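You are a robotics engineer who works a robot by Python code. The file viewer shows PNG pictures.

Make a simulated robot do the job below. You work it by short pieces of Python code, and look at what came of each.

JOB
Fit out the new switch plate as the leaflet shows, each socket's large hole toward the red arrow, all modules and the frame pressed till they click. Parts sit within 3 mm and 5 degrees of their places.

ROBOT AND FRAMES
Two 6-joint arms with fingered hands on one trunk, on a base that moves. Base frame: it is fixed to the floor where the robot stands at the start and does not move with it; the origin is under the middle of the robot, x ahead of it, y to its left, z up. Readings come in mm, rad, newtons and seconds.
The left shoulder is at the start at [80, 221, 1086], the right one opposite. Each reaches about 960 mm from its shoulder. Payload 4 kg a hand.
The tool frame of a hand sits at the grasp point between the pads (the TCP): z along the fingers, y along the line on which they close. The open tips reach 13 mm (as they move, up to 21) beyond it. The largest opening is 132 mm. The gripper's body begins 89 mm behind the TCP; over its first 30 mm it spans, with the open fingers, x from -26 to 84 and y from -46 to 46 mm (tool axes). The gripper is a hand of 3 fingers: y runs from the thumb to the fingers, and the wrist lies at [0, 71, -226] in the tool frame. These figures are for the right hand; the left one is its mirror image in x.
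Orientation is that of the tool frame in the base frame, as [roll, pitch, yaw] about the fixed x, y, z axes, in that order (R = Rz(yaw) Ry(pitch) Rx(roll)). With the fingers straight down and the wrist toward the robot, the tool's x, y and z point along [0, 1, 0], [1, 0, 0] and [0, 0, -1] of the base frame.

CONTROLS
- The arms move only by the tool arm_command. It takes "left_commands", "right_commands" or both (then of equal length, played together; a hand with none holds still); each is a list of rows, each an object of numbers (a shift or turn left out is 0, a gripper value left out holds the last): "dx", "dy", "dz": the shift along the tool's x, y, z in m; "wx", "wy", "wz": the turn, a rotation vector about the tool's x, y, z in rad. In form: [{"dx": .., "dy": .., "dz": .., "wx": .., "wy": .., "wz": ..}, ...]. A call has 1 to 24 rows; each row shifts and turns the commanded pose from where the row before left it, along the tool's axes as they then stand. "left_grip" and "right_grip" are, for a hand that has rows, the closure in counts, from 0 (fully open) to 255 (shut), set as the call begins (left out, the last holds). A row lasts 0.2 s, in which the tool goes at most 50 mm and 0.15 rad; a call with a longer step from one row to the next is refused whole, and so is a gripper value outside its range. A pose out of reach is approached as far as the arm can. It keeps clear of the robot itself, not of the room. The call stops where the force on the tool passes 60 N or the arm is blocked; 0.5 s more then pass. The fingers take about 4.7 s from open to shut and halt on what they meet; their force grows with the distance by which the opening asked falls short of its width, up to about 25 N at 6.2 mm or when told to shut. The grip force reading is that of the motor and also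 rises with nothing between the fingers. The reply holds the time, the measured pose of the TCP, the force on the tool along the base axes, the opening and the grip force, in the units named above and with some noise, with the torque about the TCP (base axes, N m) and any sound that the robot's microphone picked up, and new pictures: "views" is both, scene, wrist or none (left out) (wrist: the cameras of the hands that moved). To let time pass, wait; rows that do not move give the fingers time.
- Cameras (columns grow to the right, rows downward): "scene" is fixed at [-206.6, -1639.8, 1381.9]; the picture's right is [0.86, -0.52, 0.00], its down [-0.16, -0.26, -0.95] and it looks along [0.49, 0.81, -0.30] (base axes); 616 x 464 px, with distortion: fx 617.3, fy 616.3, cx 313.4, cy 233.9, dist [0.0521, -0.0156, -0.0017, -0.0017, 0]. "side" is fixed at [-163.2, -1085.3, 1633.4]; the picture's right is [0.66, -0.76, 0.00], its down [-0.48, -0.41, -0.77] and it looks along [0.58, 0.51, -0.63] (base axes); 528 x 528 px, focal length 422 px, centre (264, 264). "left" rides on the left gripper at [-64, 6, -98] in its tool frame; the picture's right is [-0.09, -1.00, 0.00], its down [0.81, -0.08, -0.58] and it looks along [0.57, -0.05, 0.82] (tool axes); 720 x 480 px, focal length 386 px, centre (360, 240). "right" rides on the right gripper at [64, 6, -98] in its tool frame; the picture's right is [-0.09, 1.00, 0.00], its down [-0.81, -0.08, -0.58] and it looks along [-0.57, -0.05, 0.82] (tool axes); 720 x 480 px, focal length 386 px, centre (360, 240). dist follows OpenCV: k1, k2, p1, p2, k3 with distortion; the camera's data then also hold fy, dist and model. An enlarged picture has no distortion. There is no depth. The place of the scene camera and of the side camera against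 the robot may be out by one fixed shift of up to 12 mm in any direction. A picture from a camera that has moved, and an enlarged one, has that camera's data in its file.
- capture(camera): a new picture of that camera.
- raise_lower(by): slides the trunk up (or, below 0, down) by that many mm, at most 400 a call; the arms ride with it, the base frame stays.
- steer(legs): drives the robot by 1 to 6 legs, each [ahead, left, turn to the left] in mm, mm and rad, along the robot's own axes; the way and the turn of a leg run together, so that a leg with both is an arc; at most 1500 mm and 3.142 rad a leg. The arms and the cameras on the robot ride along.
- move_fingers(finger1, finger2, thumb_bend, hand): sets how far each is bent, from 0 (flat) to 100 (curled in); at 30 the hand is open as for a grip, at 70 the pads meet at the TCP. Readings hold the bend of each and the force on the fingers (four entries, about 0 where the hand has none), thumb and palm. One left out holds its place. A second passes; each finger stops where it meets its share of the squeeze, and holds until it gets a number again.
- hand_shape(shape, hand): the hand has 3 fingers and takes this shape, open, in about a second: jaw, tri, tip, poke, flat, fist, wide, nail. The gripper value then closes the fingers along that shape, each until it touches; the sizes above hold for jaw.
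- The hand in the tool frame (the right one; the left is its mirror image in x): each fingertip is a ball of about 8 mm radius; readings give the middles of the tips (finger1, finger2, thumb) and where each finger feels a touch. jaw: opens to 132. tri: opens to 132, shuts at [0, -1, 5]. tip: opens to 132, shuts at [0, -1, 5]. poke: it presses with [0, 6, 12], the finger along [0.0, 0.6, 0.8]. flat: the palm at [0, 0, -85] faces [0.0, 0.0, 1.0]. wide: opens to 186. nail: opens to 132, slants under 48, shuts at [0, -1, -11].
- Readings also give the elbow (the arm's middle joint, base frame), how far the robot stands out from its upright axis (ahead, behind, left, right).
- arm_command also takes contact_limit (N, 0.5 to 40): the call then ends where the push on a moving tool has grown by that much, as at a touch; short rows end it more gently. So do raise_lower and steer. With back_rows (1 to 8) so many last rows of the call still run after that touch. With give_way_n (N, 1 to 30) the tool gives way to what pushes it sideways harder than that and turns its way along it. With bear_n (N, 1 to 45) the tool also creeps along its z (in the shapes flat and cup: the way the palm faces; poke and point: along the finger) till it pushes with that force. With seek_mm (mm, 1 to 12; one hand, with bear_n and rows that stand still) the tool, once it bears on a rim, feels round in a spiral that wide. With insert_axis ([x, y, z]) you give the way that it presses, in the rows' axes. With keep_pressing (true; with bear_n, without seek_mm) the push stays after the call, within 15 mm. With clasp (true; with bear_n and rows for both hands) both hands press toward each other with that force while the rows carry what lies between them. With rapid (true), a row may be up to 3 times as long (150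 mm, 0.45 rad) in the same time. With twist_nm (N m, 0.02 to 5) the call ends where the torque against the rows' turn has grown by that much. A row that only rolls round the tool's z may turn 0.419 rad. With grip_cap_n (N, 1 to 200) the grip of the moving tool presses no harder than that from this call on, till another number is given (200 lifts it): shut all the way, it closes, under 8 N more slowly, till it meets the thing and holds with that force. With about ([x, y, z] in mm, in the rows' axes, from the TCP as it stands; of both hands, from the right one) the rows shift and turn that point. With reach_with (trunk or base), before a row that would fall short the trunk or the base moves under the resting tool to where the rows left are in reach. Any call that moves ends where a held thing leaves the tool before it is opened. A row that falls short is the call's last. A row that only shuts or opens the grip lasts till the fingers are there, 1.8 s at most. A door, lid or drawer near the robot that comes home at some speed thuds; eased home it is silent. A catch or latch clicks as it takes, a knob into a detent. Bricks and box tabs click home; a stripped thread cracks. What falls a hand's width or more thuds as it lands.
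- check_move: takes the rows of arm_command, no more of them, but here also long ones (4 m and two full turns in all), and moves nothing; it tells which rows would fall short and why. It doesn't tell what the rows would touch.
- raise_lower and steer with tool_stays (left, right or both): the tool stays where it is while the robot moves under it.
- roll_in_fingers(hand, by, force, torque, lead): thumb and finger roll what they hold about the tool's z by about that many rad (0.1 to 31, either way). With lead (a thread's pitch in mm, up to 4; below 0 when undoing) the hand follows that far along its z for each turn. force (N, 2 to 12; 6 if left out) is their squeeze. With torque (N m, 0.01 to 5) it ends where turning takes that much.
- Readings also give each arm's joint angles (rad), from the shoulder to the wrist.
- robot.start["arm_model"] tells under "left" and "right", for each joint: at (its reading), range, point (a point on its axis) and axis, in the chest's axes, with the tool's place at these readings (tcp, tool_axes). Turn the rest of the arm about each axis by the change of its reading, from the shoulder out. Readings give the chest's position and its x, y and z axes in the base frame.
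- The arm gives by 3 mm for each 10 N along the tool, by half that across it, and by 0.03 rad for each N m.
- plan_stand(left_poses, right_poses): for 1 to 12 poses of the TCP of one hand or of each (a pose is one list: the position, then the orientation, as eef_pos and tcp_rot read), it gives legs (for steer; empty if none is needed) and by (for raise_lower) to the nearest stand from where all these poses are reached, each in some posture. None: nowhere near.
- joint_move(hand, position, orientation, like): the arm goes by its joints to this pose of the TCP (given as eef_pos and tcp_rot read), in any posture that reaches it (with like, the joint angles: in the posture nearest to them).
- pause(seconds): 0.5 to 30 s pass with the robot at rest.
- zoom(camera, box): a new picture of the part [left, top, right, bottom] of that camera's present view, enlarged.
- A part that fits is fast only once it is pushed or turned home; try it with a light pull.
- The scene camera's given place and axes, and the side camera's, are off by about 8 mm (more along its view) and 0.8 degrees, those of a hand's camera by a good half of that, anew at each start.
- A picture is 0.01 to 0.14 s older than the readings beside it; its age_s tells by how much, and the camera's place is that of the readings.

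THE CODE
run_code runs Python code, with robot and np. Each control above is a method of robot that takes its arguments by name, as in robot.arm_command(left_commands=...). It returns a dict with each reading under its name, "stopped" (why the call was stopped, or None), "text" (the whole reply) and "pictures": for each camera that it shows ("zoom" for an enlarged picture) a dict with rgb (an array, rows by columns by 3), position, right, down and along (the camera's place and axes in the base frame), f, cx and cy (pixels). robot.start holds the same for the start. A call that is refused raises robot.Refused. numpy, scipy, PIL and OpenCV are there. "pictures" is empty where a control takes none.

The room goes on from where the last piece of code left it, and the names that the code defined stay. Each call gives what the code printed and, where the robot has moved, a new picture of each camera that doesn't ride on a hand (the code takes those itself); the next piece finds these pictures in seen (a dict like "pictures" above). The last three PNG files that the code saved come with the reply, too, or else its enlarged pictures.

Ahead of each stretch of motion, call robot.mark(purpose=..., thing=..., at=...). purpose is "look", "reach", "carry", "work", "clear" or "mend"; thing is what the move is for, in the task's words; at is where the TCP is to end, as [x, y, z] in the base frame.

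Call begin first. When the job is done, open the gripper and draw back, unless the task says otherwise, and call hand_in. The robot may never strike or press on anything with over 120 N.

Request:
begin()

```text
The code runs in /workdir/runs/start0.
time_s: 0.0
left_eef_pos: [446.4, 598.0, 555.8]
left_tcp_rot: [2.777, -0.35, 1.633]
left_ft_force: [-0.1, 0.5, 0.1]
left_torque: [0.01, 0.02, -0.01]
left_finger_gap: 132.1
left_grip_force: 0.0
left_shape: jaw
left_bend: [30.0, 30.0, 30.0]
left_finger forces: [0.0, 0.0, 0.0, 0.1, 0.0, 0.0]
left_fingertips: [[-11.6, 73.7, 4.9], [12.4, 74.2, 5.8], [0.4, -74.6, 3.4]]
left_joint angles: [0.691, 0.225, 0.0, 1.6, -0.496, -1.871, -0.705]
left_elbow: [172.7, 296.6, 728.8]
right_eef_pos: [230.9, -249.8, 1206.7]
right_tcp_rot: [-3.139, 0.0, 1.572]
right_ft_force: [-0.2, 0.3, 0.2]
right_torque: [0.04, -0.02, -0.01]
right_finger_gap: 131.7
right_grip_force: 0.0
right_shape: jaw
right_bend: [30.0, 30.0, 30.0]
right_finger forces: [0.1, 0.0, 0.0, 0.0, 0.0, 0.0]
right_fingertips: [[11.3, 73.8, 4.7], [-12.3, 73.9, 5.1], [0.2, -74.6, 3.4]]
right_joint angles: [0.129, 1.576, 0.0, 2.142, 0.087, 1.873, -0.073]
right_elbow: [452.0, -270.2, 1130.5]
trunk travel left (down, up): [-339.0, 501.0]
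robot x, y, heading: [-0.3, -1.0, 0.003]
stands out: [530.0, 290.0, 616.0, 325.0]
chest position: [1.9, 1.0, 1087.6]
chest axes: [[1.0, 0.0, -0.0025], [0.0, 1.0, -0.0005], [0.0025, 0.0005, 1.0]]
at 0 s; pictures: scene, side
```

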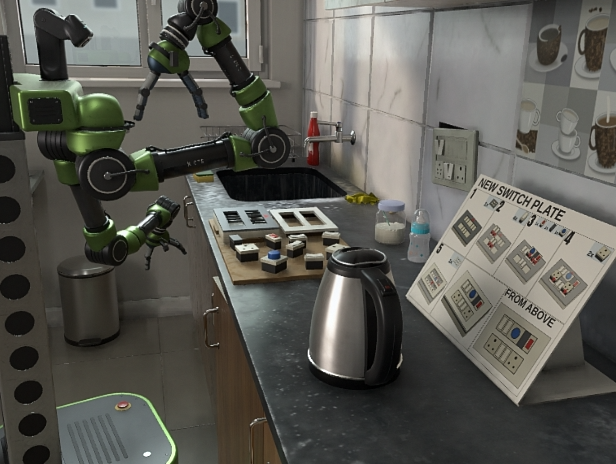

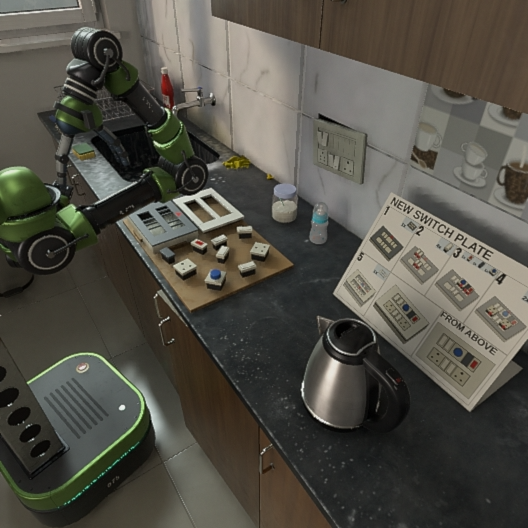

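```python
from PIL import Image
import cv2
def sv(p,name):
    Image.fromarray(p['rgb']).save(name)
r=robot.zoom(camera='scene',box=[400,170,616,410]); sv(r['pictures']['zoom'],'a.png'); print(r['text'], r['pictures']['zoom']['rgb'].shape)
r=robot.zoom(camera='side',box=[325,185,528,415]); sv(r['pictures']['zoom'],'b.png')
r=robot.zoom(camera='side',box=[115,170,305,320]); sv(r['pictures']['zoom'],'c.png')
print(robot.start.keys()); print(robot.start['arm_model'])
```

```text
1.93 times; it has an f, cx and cy of its own (462, 616, 3)
dict_keys(['stopped', 'text', 'time_s', 'left_eef_pos', 'left_tcp_rot', 'left_ft_force', 'left_torque', 'left_finger_gap', 'left_grip_force', 'left_shape', 'left_bend', 'left_finger forces', 'left_fingertips', 'left_joint angles', 'left_elbow', 'right_eef_pos', 'right_tcp_rot', 'right_ft_force', 'right_torque', 'right_finger_gap', 'right_grip_force', 'right_shape', 'right_bend', 'right_finger forces', 'right_fingertips', 'right_joint angles', 'right_elbow', 'trunk travel left (down, up)', 'robot x, y, heading', 'stands out', 'chest position', 'chest axes', 'pictures', 'arm_model'])
{'left': {'at': [0.69132, 0.22532, 0.0, 1.60012, -0.49637, -1.87012, -0.70511], 'range': [[-1.8675, 1.8675], [-1.15192, 2.16421], [0.0, 0.0], [0.03491, 2.56563], [-2.86234, 2.86234], [-2.00713, 2.00713], [-3.00197, 3.00197]], 'point': [[77.1, 220.2, 104.1], [77.3, 220.3, 0.4], [97.0, 236.4, -109.2], [171.3, 297.5, -356.3], [260.2, 371.1, -365.2], [433.5, 514.6, -306.1], [409.4, 535.8, -368.3]], 'axis': [[-0.0025, -0.0005, 1.0], [0.6376, -0.7704, 0.0012], [0.0, 0.0, 0.0], [0.6376, -0.7704, 0.0012], [-0.7449, -0.6169, -0.2541], [0.6542, -0.6007, -0.4595], [0.3447, -0.304, 0.8881]], 'slides': [False, False, False, False, False, False, False], 'tcp': [443.3, 596.7,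 -527.6], 'tool_axes': [[-0.0618, 0.9367, 0.3446], [0.9391, -0.0623, 0.3379], [0.338, 0.3445, -0.8758]]}, 'right': {'at': [0.12968, 1.57603, 0.0, 2.14082, 0.08692, 1.87274, -0.07383], 'range': [[-1.8675, 1.8675], [-1.15192, 2.16421], [0.0, 0.0], [0.03491, 2.56563], [-2.86234, 2.86234], [-2.00713, 2.00713], [-3.00197, 3.00197]], 'point': [[77.1, -221.4, 103.8], [77.3, -221.4, 0.2], [188.9, -235.9, 1.1], [448.9, -269.9, 41.0], [421.1, -266.4, 153.4], [295.2, -250.1, 348.3], [250.4, -250.1, 294.5]], 'axis': [[0.0025, 0.0005, -1.0], [-0.1294, -0.9916, -0.0008], [0.0, 0.0, 0.0], [-0.1294, -0.9916, -0.0008], [-0.5416, 0.07, 0.8377], [-0.0567, -0.9973, 0.0466], [-0.6398, 0.0005, -0.7686]], 'slides': [False, False, False, False, False, False, False], 'tcp': [225.3, -250.0, 122.4], 'tool_axes': [[0.0, 1.0, 0.0006], [1.0, 0.0, 0.0039], [0.0039, 0.0006, -1.0]]}}
at 0 s; pictures: a.png, b.png, c.png
```

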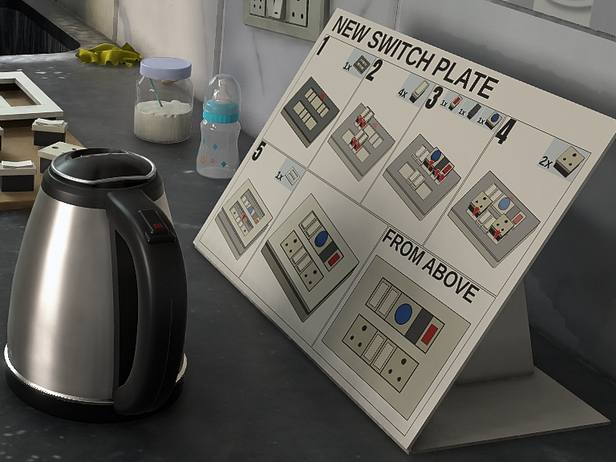

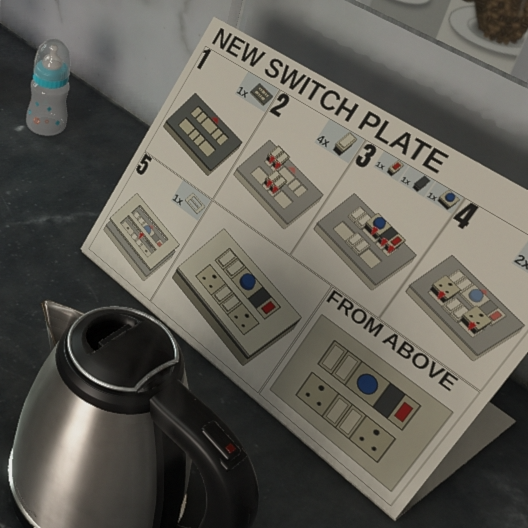

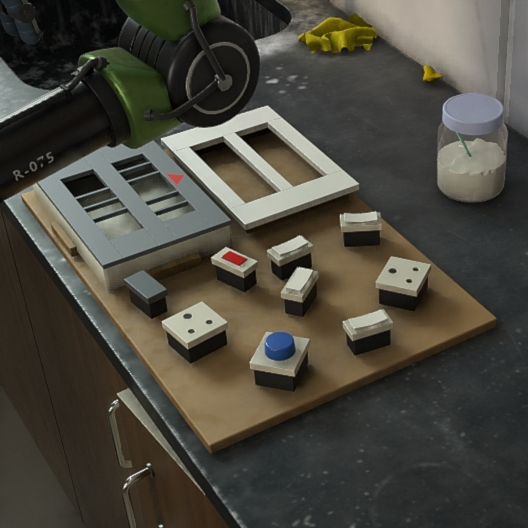

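```python
r=robot.zoom(camera='side',box=[415,305,510,400]); sv(r['pictures']['zoom'],'a.png'); print(r['text'], r['pictures']['zoom']['rgb'].shape)
r=robot.zoom(camera='side',box=[362,205,450,293]); sv(r['pictures']['zoom'],'b.png')
r=robot.zoom(camera='side',box=[430,240,528,338]); sv(r['pictures']['zoom'],'c.png')
```

```text
5.56 times; it has an f, cx and cy of its own (528, 528, 3)
at 0 s; pictures: a.png, b.png, c.png
```

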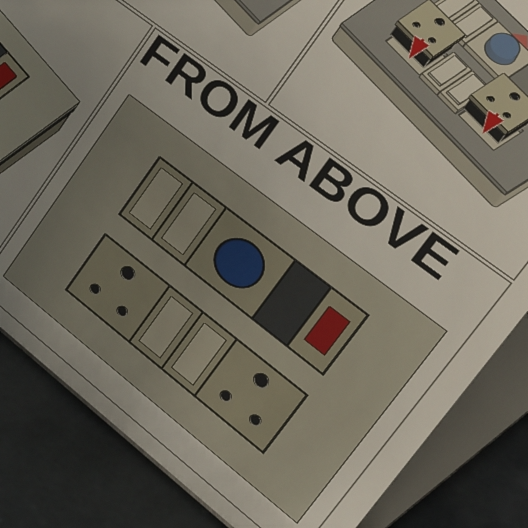

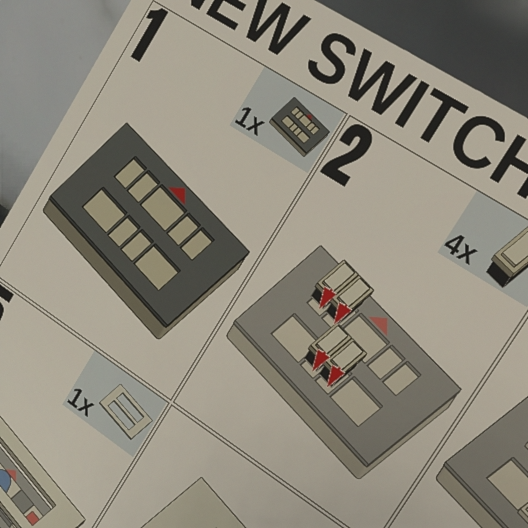

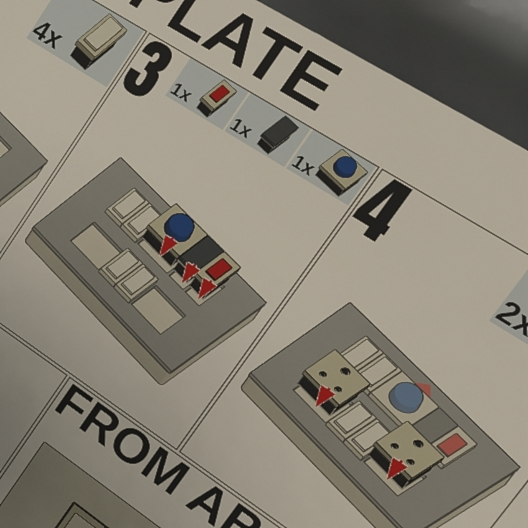

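```python
Z={}
r=robot.zoom(camera='side',box=[120,180,208,268]); Z['s_plate']=r['pictures']['zoom']; 
r=robot.zoom(camera='side',box=[152,215,240,303]); Z['s_m1']=r['pictures']['zoom']
r=robot.zoom(camera='side',box=[198,210,286,298]); Z['s_m2']=r['pictures']['zoom']
def sv2(p,name,k=2):
    im=Image.fromarray(p['rgb']); im.resize((im.width*k,im.height*k),Image.BICUBIC).save(name)
sv2(Z['s_plate'],'a.png');sv2(Z['s_m1'],'b.png');sv2(Z['s_m2'],'c.png')
print({k:v for k,v in Z['s_plate'].items() if k!='rgb'})
```

```text
{'position': array([ -163.2, -1085.3,  1633.4]), 'right': array([ 0.6551, -0.7556,  0.    ]), 'down': array([-0.4786, -0.4149, -0.7738]), 'along': array([ 0.5847,  0.5069, -0.6334]), 'f': 2532.2, 'cx': 864.0, 'cy': 504.0, 'age_s': 0.052}
at 0 s; pictures: a.png, b.png, c.png
```

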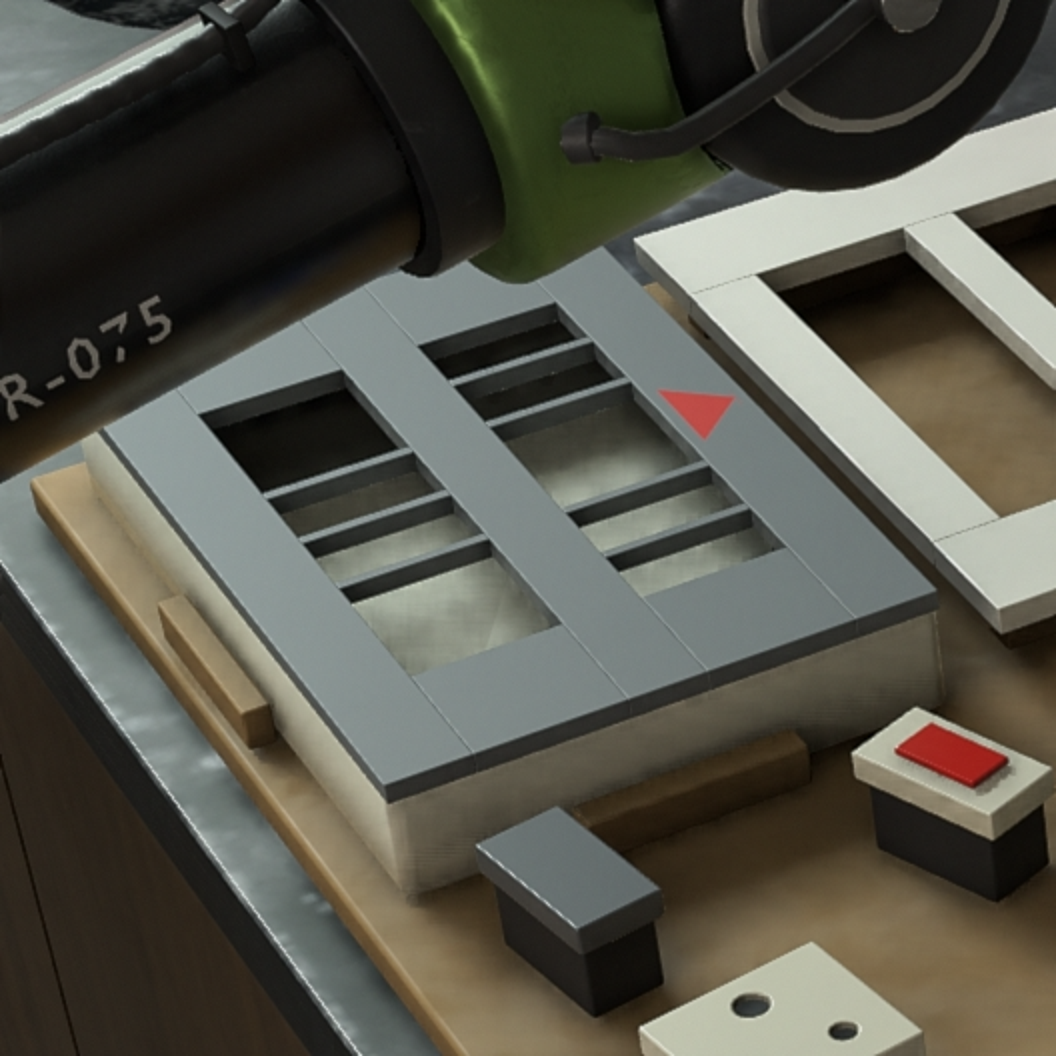

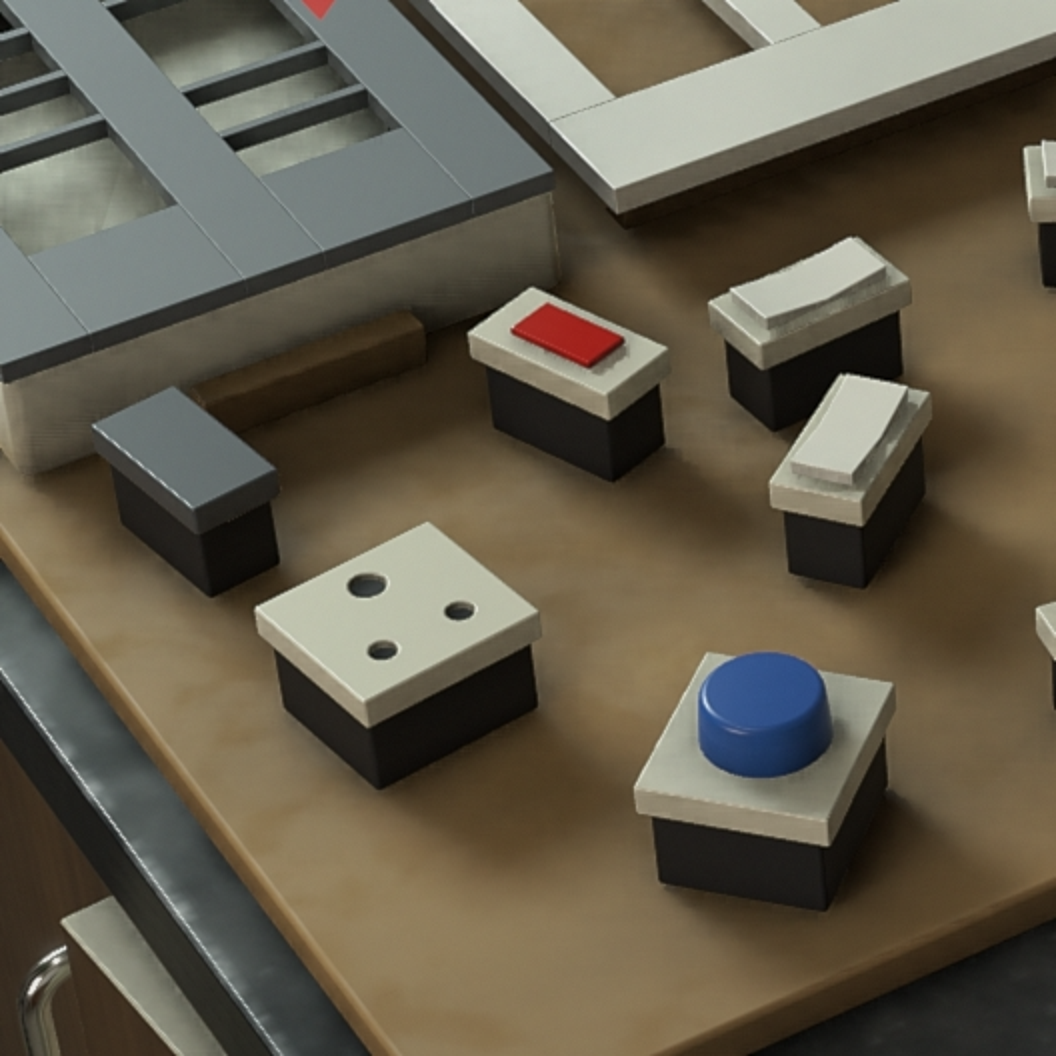

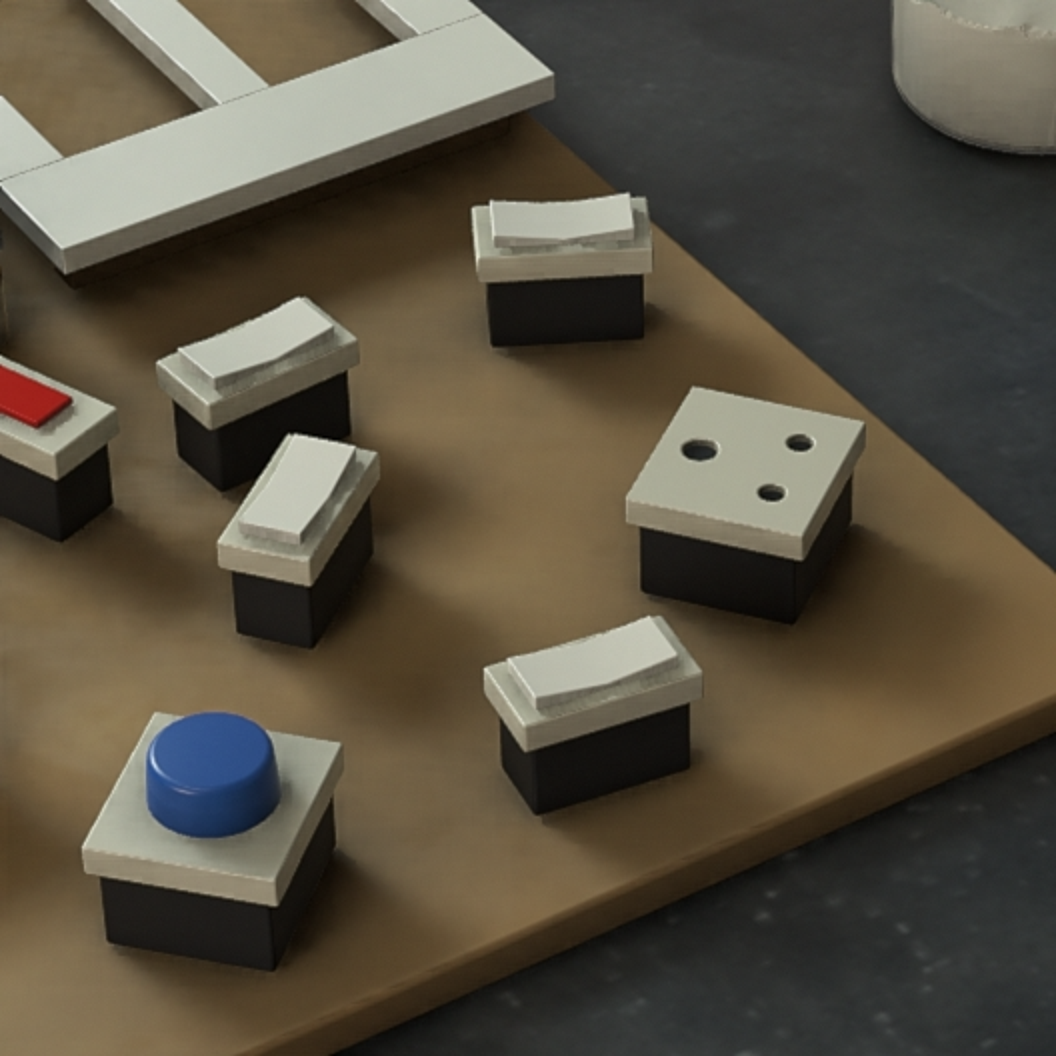

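```python
r=robot.zoom(camera='scene',box=[200,190,303,267]); Z['c_plate']=r['pictures']['zoom']; 
r=robot.zoom(camera='scene',box=[255,200,358,277]); Z['c_m']=r['pictures']['zoom']
sv2(Z['c_plate'],'a.png');sv2(Z['c_m'],'b.png')
r=robot.capture(camera='right'); print(r['pictures'].keys()); Z['r0']=r['pictures']['right']; sv2(Z['r0'],'c.png')
for k in ['c_plate','c_m','r0']: print({k:v for k,v in Z[k].items() if k!='rgb'}, Z[k]['rgb'].shape)
```

```text
dict_keys(['right'])
{'position': array([ -206.6, -1639.8,  1381.9]), 'right': array([ 0.8553, -0.5182,  0.    ]), 'down': array([-0.1575, -0.26  , -0.9527]), 'along': array([ 0.4937,  0.8148, -0.304 ]), 'f': 3696.2, 'cx': 677.6, 'cy': 263.2, 'age_s': 0.095} (462, 616, 3)
{'position': array([ -206.6, -1639.8,  1381.9]), 'right': array([ 0.8553, -0.5182,  0.    ]), 'down': array([-0.1575, -0.26  , -0.9527]), 'along': array([ 0.4937,  0.8148, -0.304 ]), 'f': 3693.3, 'cx': 348.9, 'cy': 203.2, 'age_s': 0.095} (462, 616, 3)
{'position': array([ 237. , -184.6, 1305.3]), 'right': array([ 9.958e-01, -9.210e-02, -6.000e-04]), 'down': array([-0.075 , -0.8149,  0.5749]), 'along': array([-0.0534, -0.5723, -0.8182]), 'f': 385.8, 'cx': 360.0, 'cy': 240.0, 'age_s': 0.015} (480, 720, 3)
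at 0 s; pictures: a.png, b.png, c.png
```

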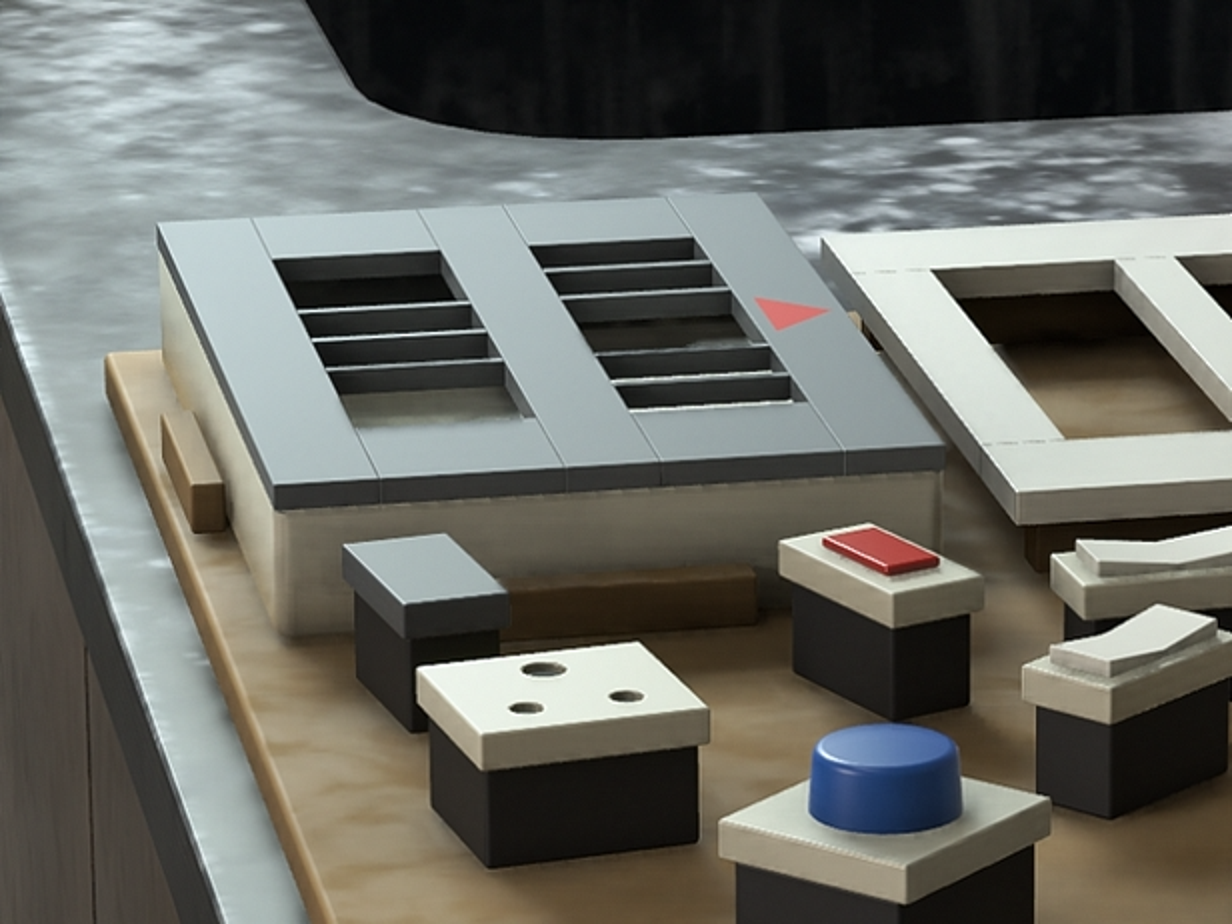

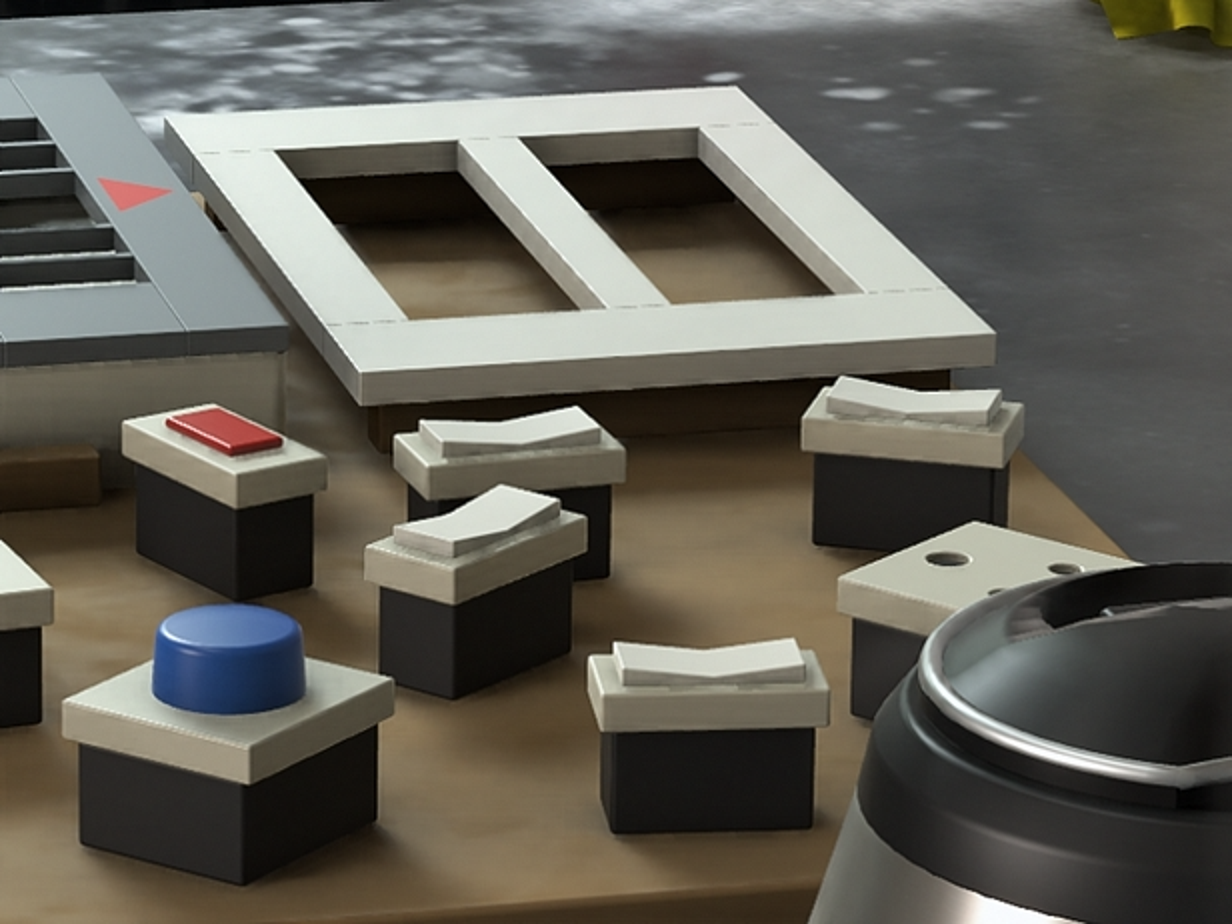

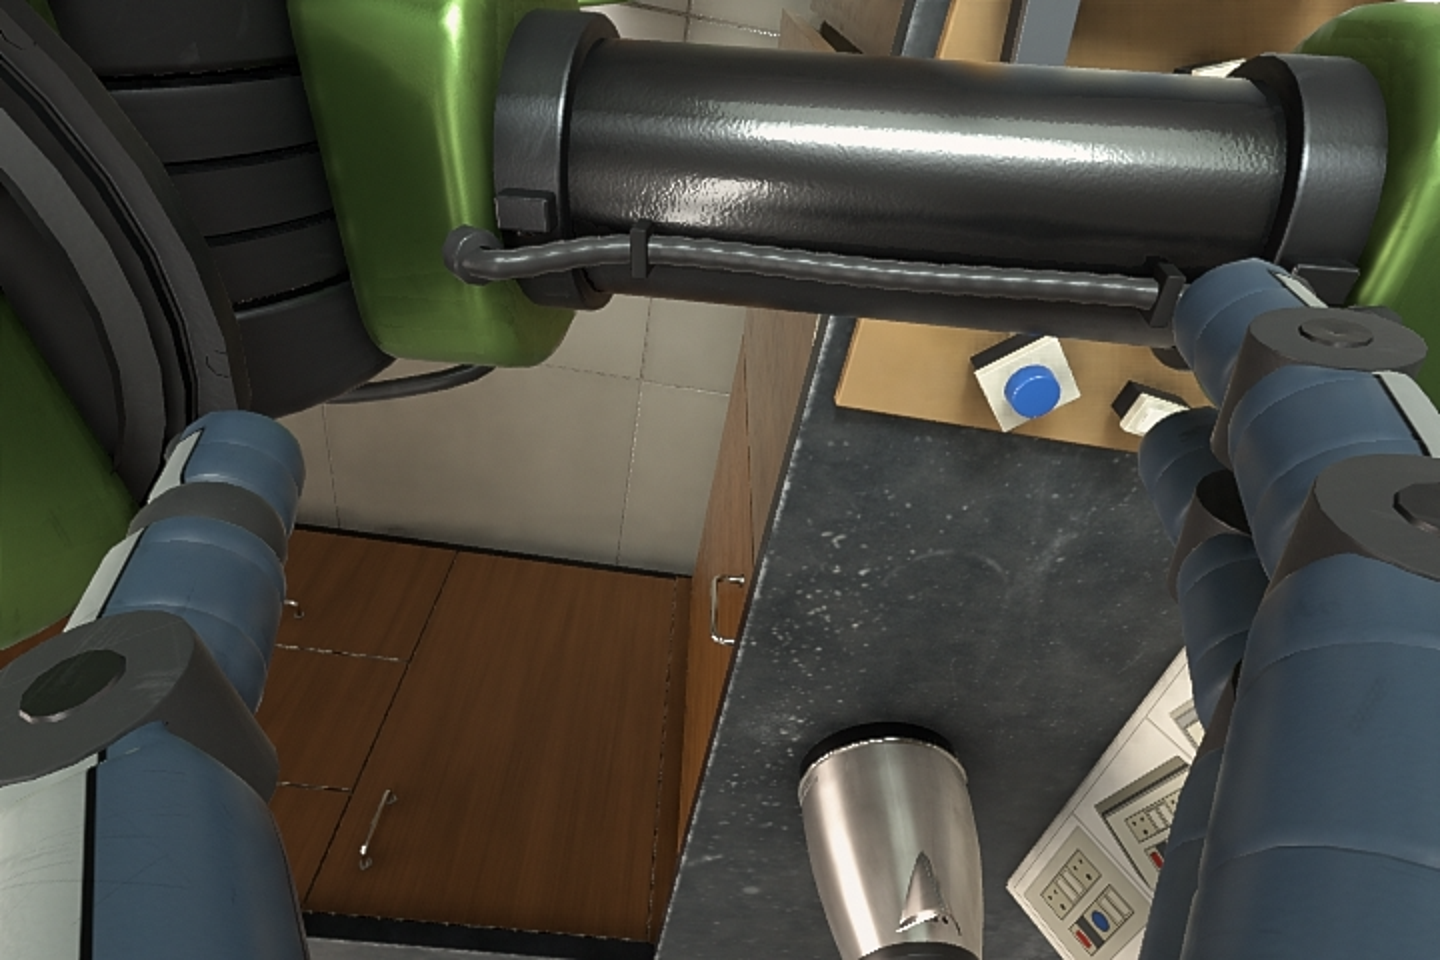

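```python
np.set_printoptions(precision=2,suppress=True,linewidth=160)
def ray(p,uv,k=2):
    u=uv[0]/k; v=uv[1]/k
    d=np.array(p['along'])+np.array(p['right'])*(u-p['cx'])/p['f']+np.array(p['down'])*(v-p['cy'])/p['f']
    return np.array(p['position'],float), d/np.linalg.norm(d)
def tri(*obs):
    A=np.zeros((3,3));b=np.zeros(3);rs=[]
    for p,uv in obs:
        o,d=ray(p,uv); M=np.eye(3)-np.outer(d,d); A+=M;b+=M@o; rs.append((o,M))
    X=np.linalg.solve(A,b)
    return X,[round(float(np.linalg.norm(M@(X-o))),1) for o,M in rs]
def onz(p,uv,z,k=2):
    o,d=ray(p,uv,k); return o+d*(z-o[2])/d[2]
S,C=Z['s_plate'],Z['c_plate']
pts={'nr':((386,785),(274,486)),'fr':((937,593),(945,446)),'tip':((735,398),(829,311)),
'l1':((199,414),(273,259)),'l2':((344,371),(440,251)),'l3':((562,625),(537,418)),'l4':((413,677),(357,429)),
'u1':((419,345),(527,244)),'u2':((556,302),(693,238)),'u3':((785,547),(808,402)),'u4':((643,597),(630,411)),
'bl1':((476,846),(343,544)),'bl2':((558,807),(445,533)),'bl3':((662,891),(510,592)),'bl4':((580,932),(405,604)),'blbot':((596,1016),(414,732)),'board':((32,480),(106,354))}
for k,(a,b) in pts.items(): print(k,*tri((S,a),(C,b)))
S,C=Z['s_m2'],Z['c_m']
pts2={'f_nr':((62,251),(360,373)),'f_fr':((553,73),(996,333)),'d1':((83,849),(63,704)),'d2':((276,879),(249,749)),'d3':((343,743),(393,679)),'dbot':((273,969),(243,884)),'dtop':((212,752),(228,627))}
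for k,(a,b) in pts2.items(): print(k,*tri((S,a),(C,b)))
print(tri((S,(212,752)),(C,(228,627)),(Z['r0'],(1034,395))))
print(tri((S,(212,752)),(Z['r0'],(1034,395))),tri((C,(228,627)),(Z['r0'],(1034,395))))
```

```text
nr [ 383.85 -186.98  892.51] [11.1, 11.1]
fr [ 534.88 -218.25  885.2 ] [10.8, 10.8]
tip [ 562.94 -105.73  885.03] [11.3, 11.3]
l1 [458.43  -9.31 890.32] [12.7, 12.7]
l2 [499.15 -18.41 888.47] [12.4, 12.4]
l3 [ 459.28 -160.88  888.97] [11.6, 11.6]
l4 [ 418.07 -153.46  891.18] [11.6, 11.6]
u1 [521.17 -22.48 888.06] [12.1, 12.1]
u2 [564.09 -28.07 884.54] [12.0, 12.0]
u3 [ 522.96 -172.74  885.73] [11.2, 11.2]
u4 [ 480.58 -166.58  888.87] [11.0, 11.0]
bl1 [ 387.07 -216.43  886.62] [11.2, 11.2]
bl2 [ 410.93 -217.56  885.42] [11.0, 11.0]
bl3 [ 405.43 -263.37  885.71] [10.7, 10.7]
bl4 [ 381.41 -262.47  886.99] [10.8, 10.8]
blbot [ 384.52 -257.66  856.42] [10.6, 10.6]
board [435.77  47.44 855.59] [12.8, 12.8]
f_nr [ 551.6  -221.58  872.2 ] [10.7, 10.7]
f_fr [ 706.37 -252.68  865.12] [9.6, 9.6]
d1 [ 382.43 -412.01  884.13] [9.4, 9.4]
d2 [ 403.62 -450.96  883.2 ] [8.7, 8.7]
d3 [ 447.84 -428.01  881.95] [8.9, 8.9]
dbot [ 403.15 -447.96  854.44] [8.8, 8.8]
dtop [ 414.69 -420.99  896.81] [9.2, 9.2]
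(array([ 408.68, -426.09,  899.33]), [6.7, 12.0, 5.5])
(array([ 402.42, -423.87,  899.26]), [0.4, 0.4]) (array([ 411.75, -428.63,  899.2 ]), [8.6, 8.6])
at 0 s; pictures: none, as the robot has not moved
```

```python
r=robot.capture(camera='left'); Z['l0']=r['pictures']['left']; sv2(Z['l0'],'a.png')
r=robot.zoom(camera='scene',box=[0,0,616,464]); Z['c_all']=r['pictures']['zoom']; sv2(Z['c_all'],'b.png')
r=robot.capture(camera='side'); Z['s_all']=r['pictures']['side']; sv2(Z['s_all'],'c.png')
for k in ['l0','c_all','s_all']: print({k:v for k,v in Z[k].items() if k!='rgb'}, Z[k]['rgb'].shape)
```

```text
{'position': array([423.5, 502.8, 620. ]), 'right': array([-0.93, -0.03, -0.36]), 'down': array([-0.31,  0.57,  0.76]), 'along': array([ 0.19,  0.82, -0.54]), 'f': 385.8, 'cx': 360.0, 'cy': 240.0, 'age_s': 0.017} (480, 720, 3)
{'position': array([ -206.6, -1639.8,  1381.9]), 'right': array([ 0.86, -0.52,  0.  ]), 'down': array([-0.16, -0.26, -0.95]), 'along': array([ 0.49,  0.81, -0.3 ]), 'f': 618.0, 'cx': 311.8, 'cy': 232.3, 'age_s': 0.095} (462, 616, 3)
{'position': array([ -163.2, -1085.3,  1633.4]), 'right': array([ 0.66, -0.76,  0.  ]), 'down': array([-0.48, -0.41, -0.77]), 'along': array([ 0.58,  0.51, -0.63]), 'f': 422.0, 'cx': 264.0, 'cy': 264.0, 'age_s': 0.052} (528, 528, 3)
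at 0 s; pictures: a.png, b.png, c.png
```

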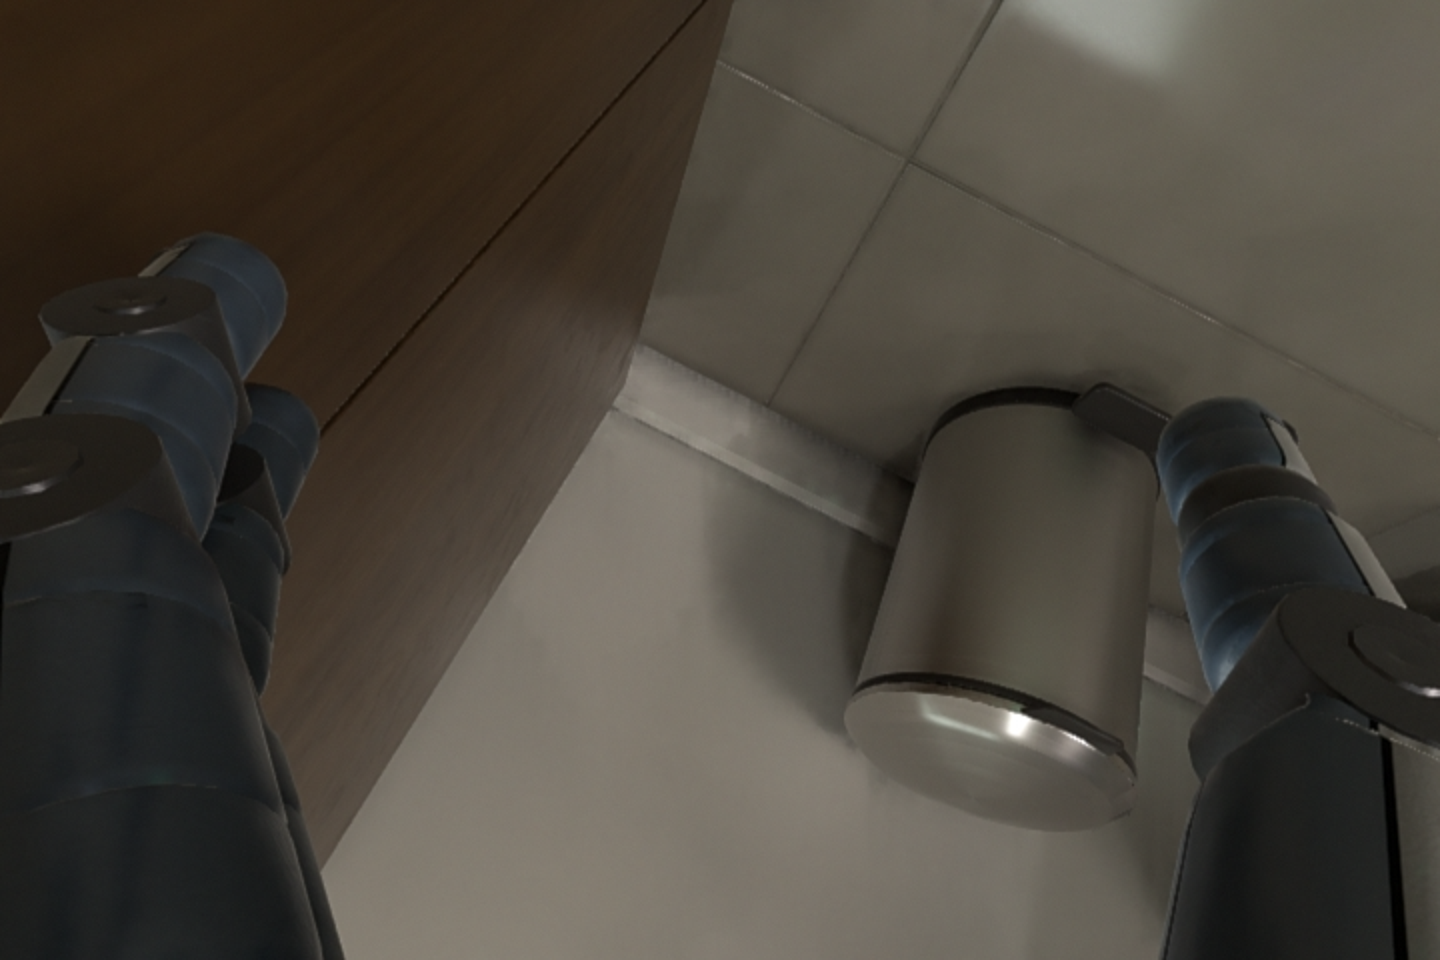

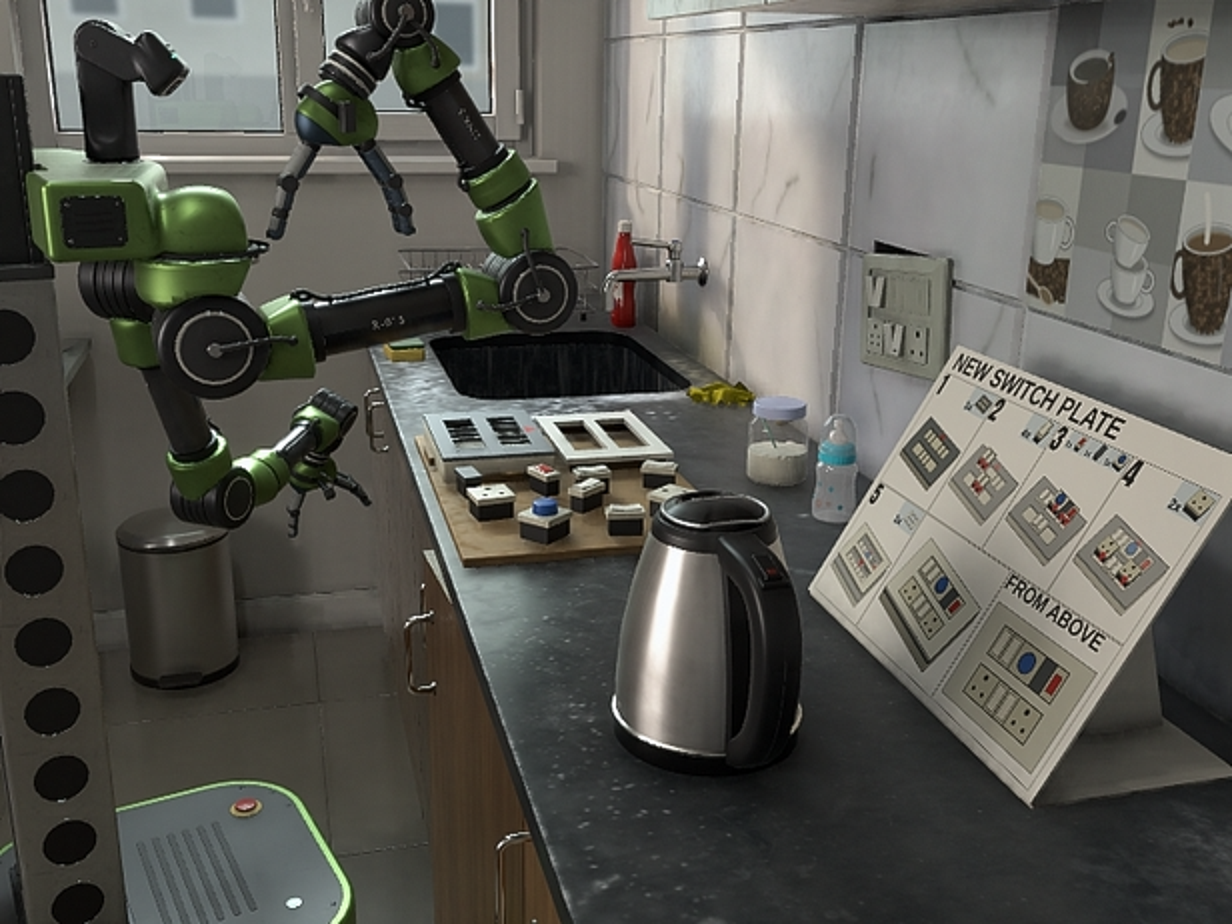

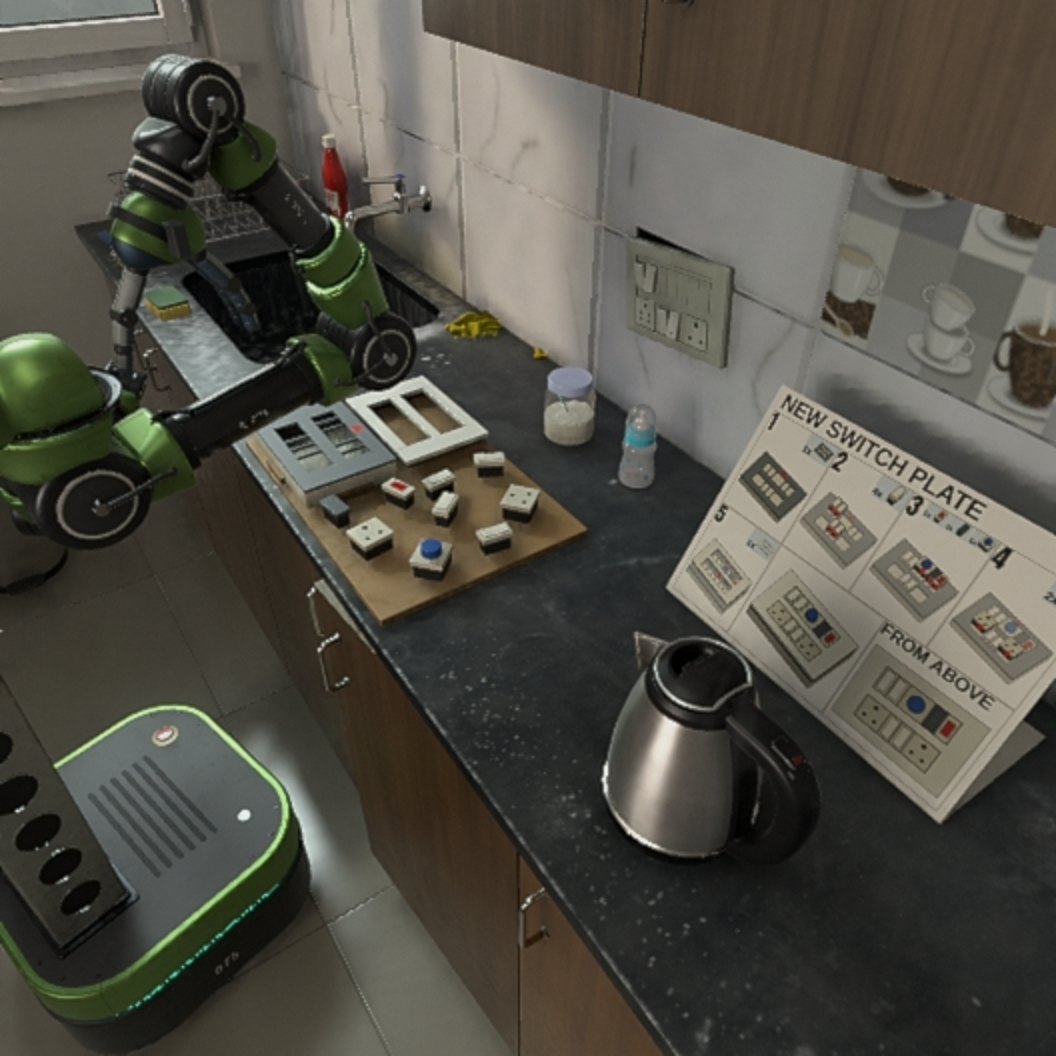

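```python
r=robot.zoom(camera='scene',box=[118,50,221,127]); Z['c_rh']=r['pictures']['zoom']; sv2(Z['c_rh'],'a.png')
r=robot.zoom(camera='scene',box=[118,195,221,272]); Z['c_lh']=r['pictures']['zoom']; sv2(Z['c_lh'],'b.png')
r=robot.zoom(camera='side',box=[20,20,240,240]); Z['s_rh']=r['pictures']['zoom']; sv2(Z['s_rh'],'c.png')
```

```text
at 0 s; pictures: a.png, b.png, c.png
```

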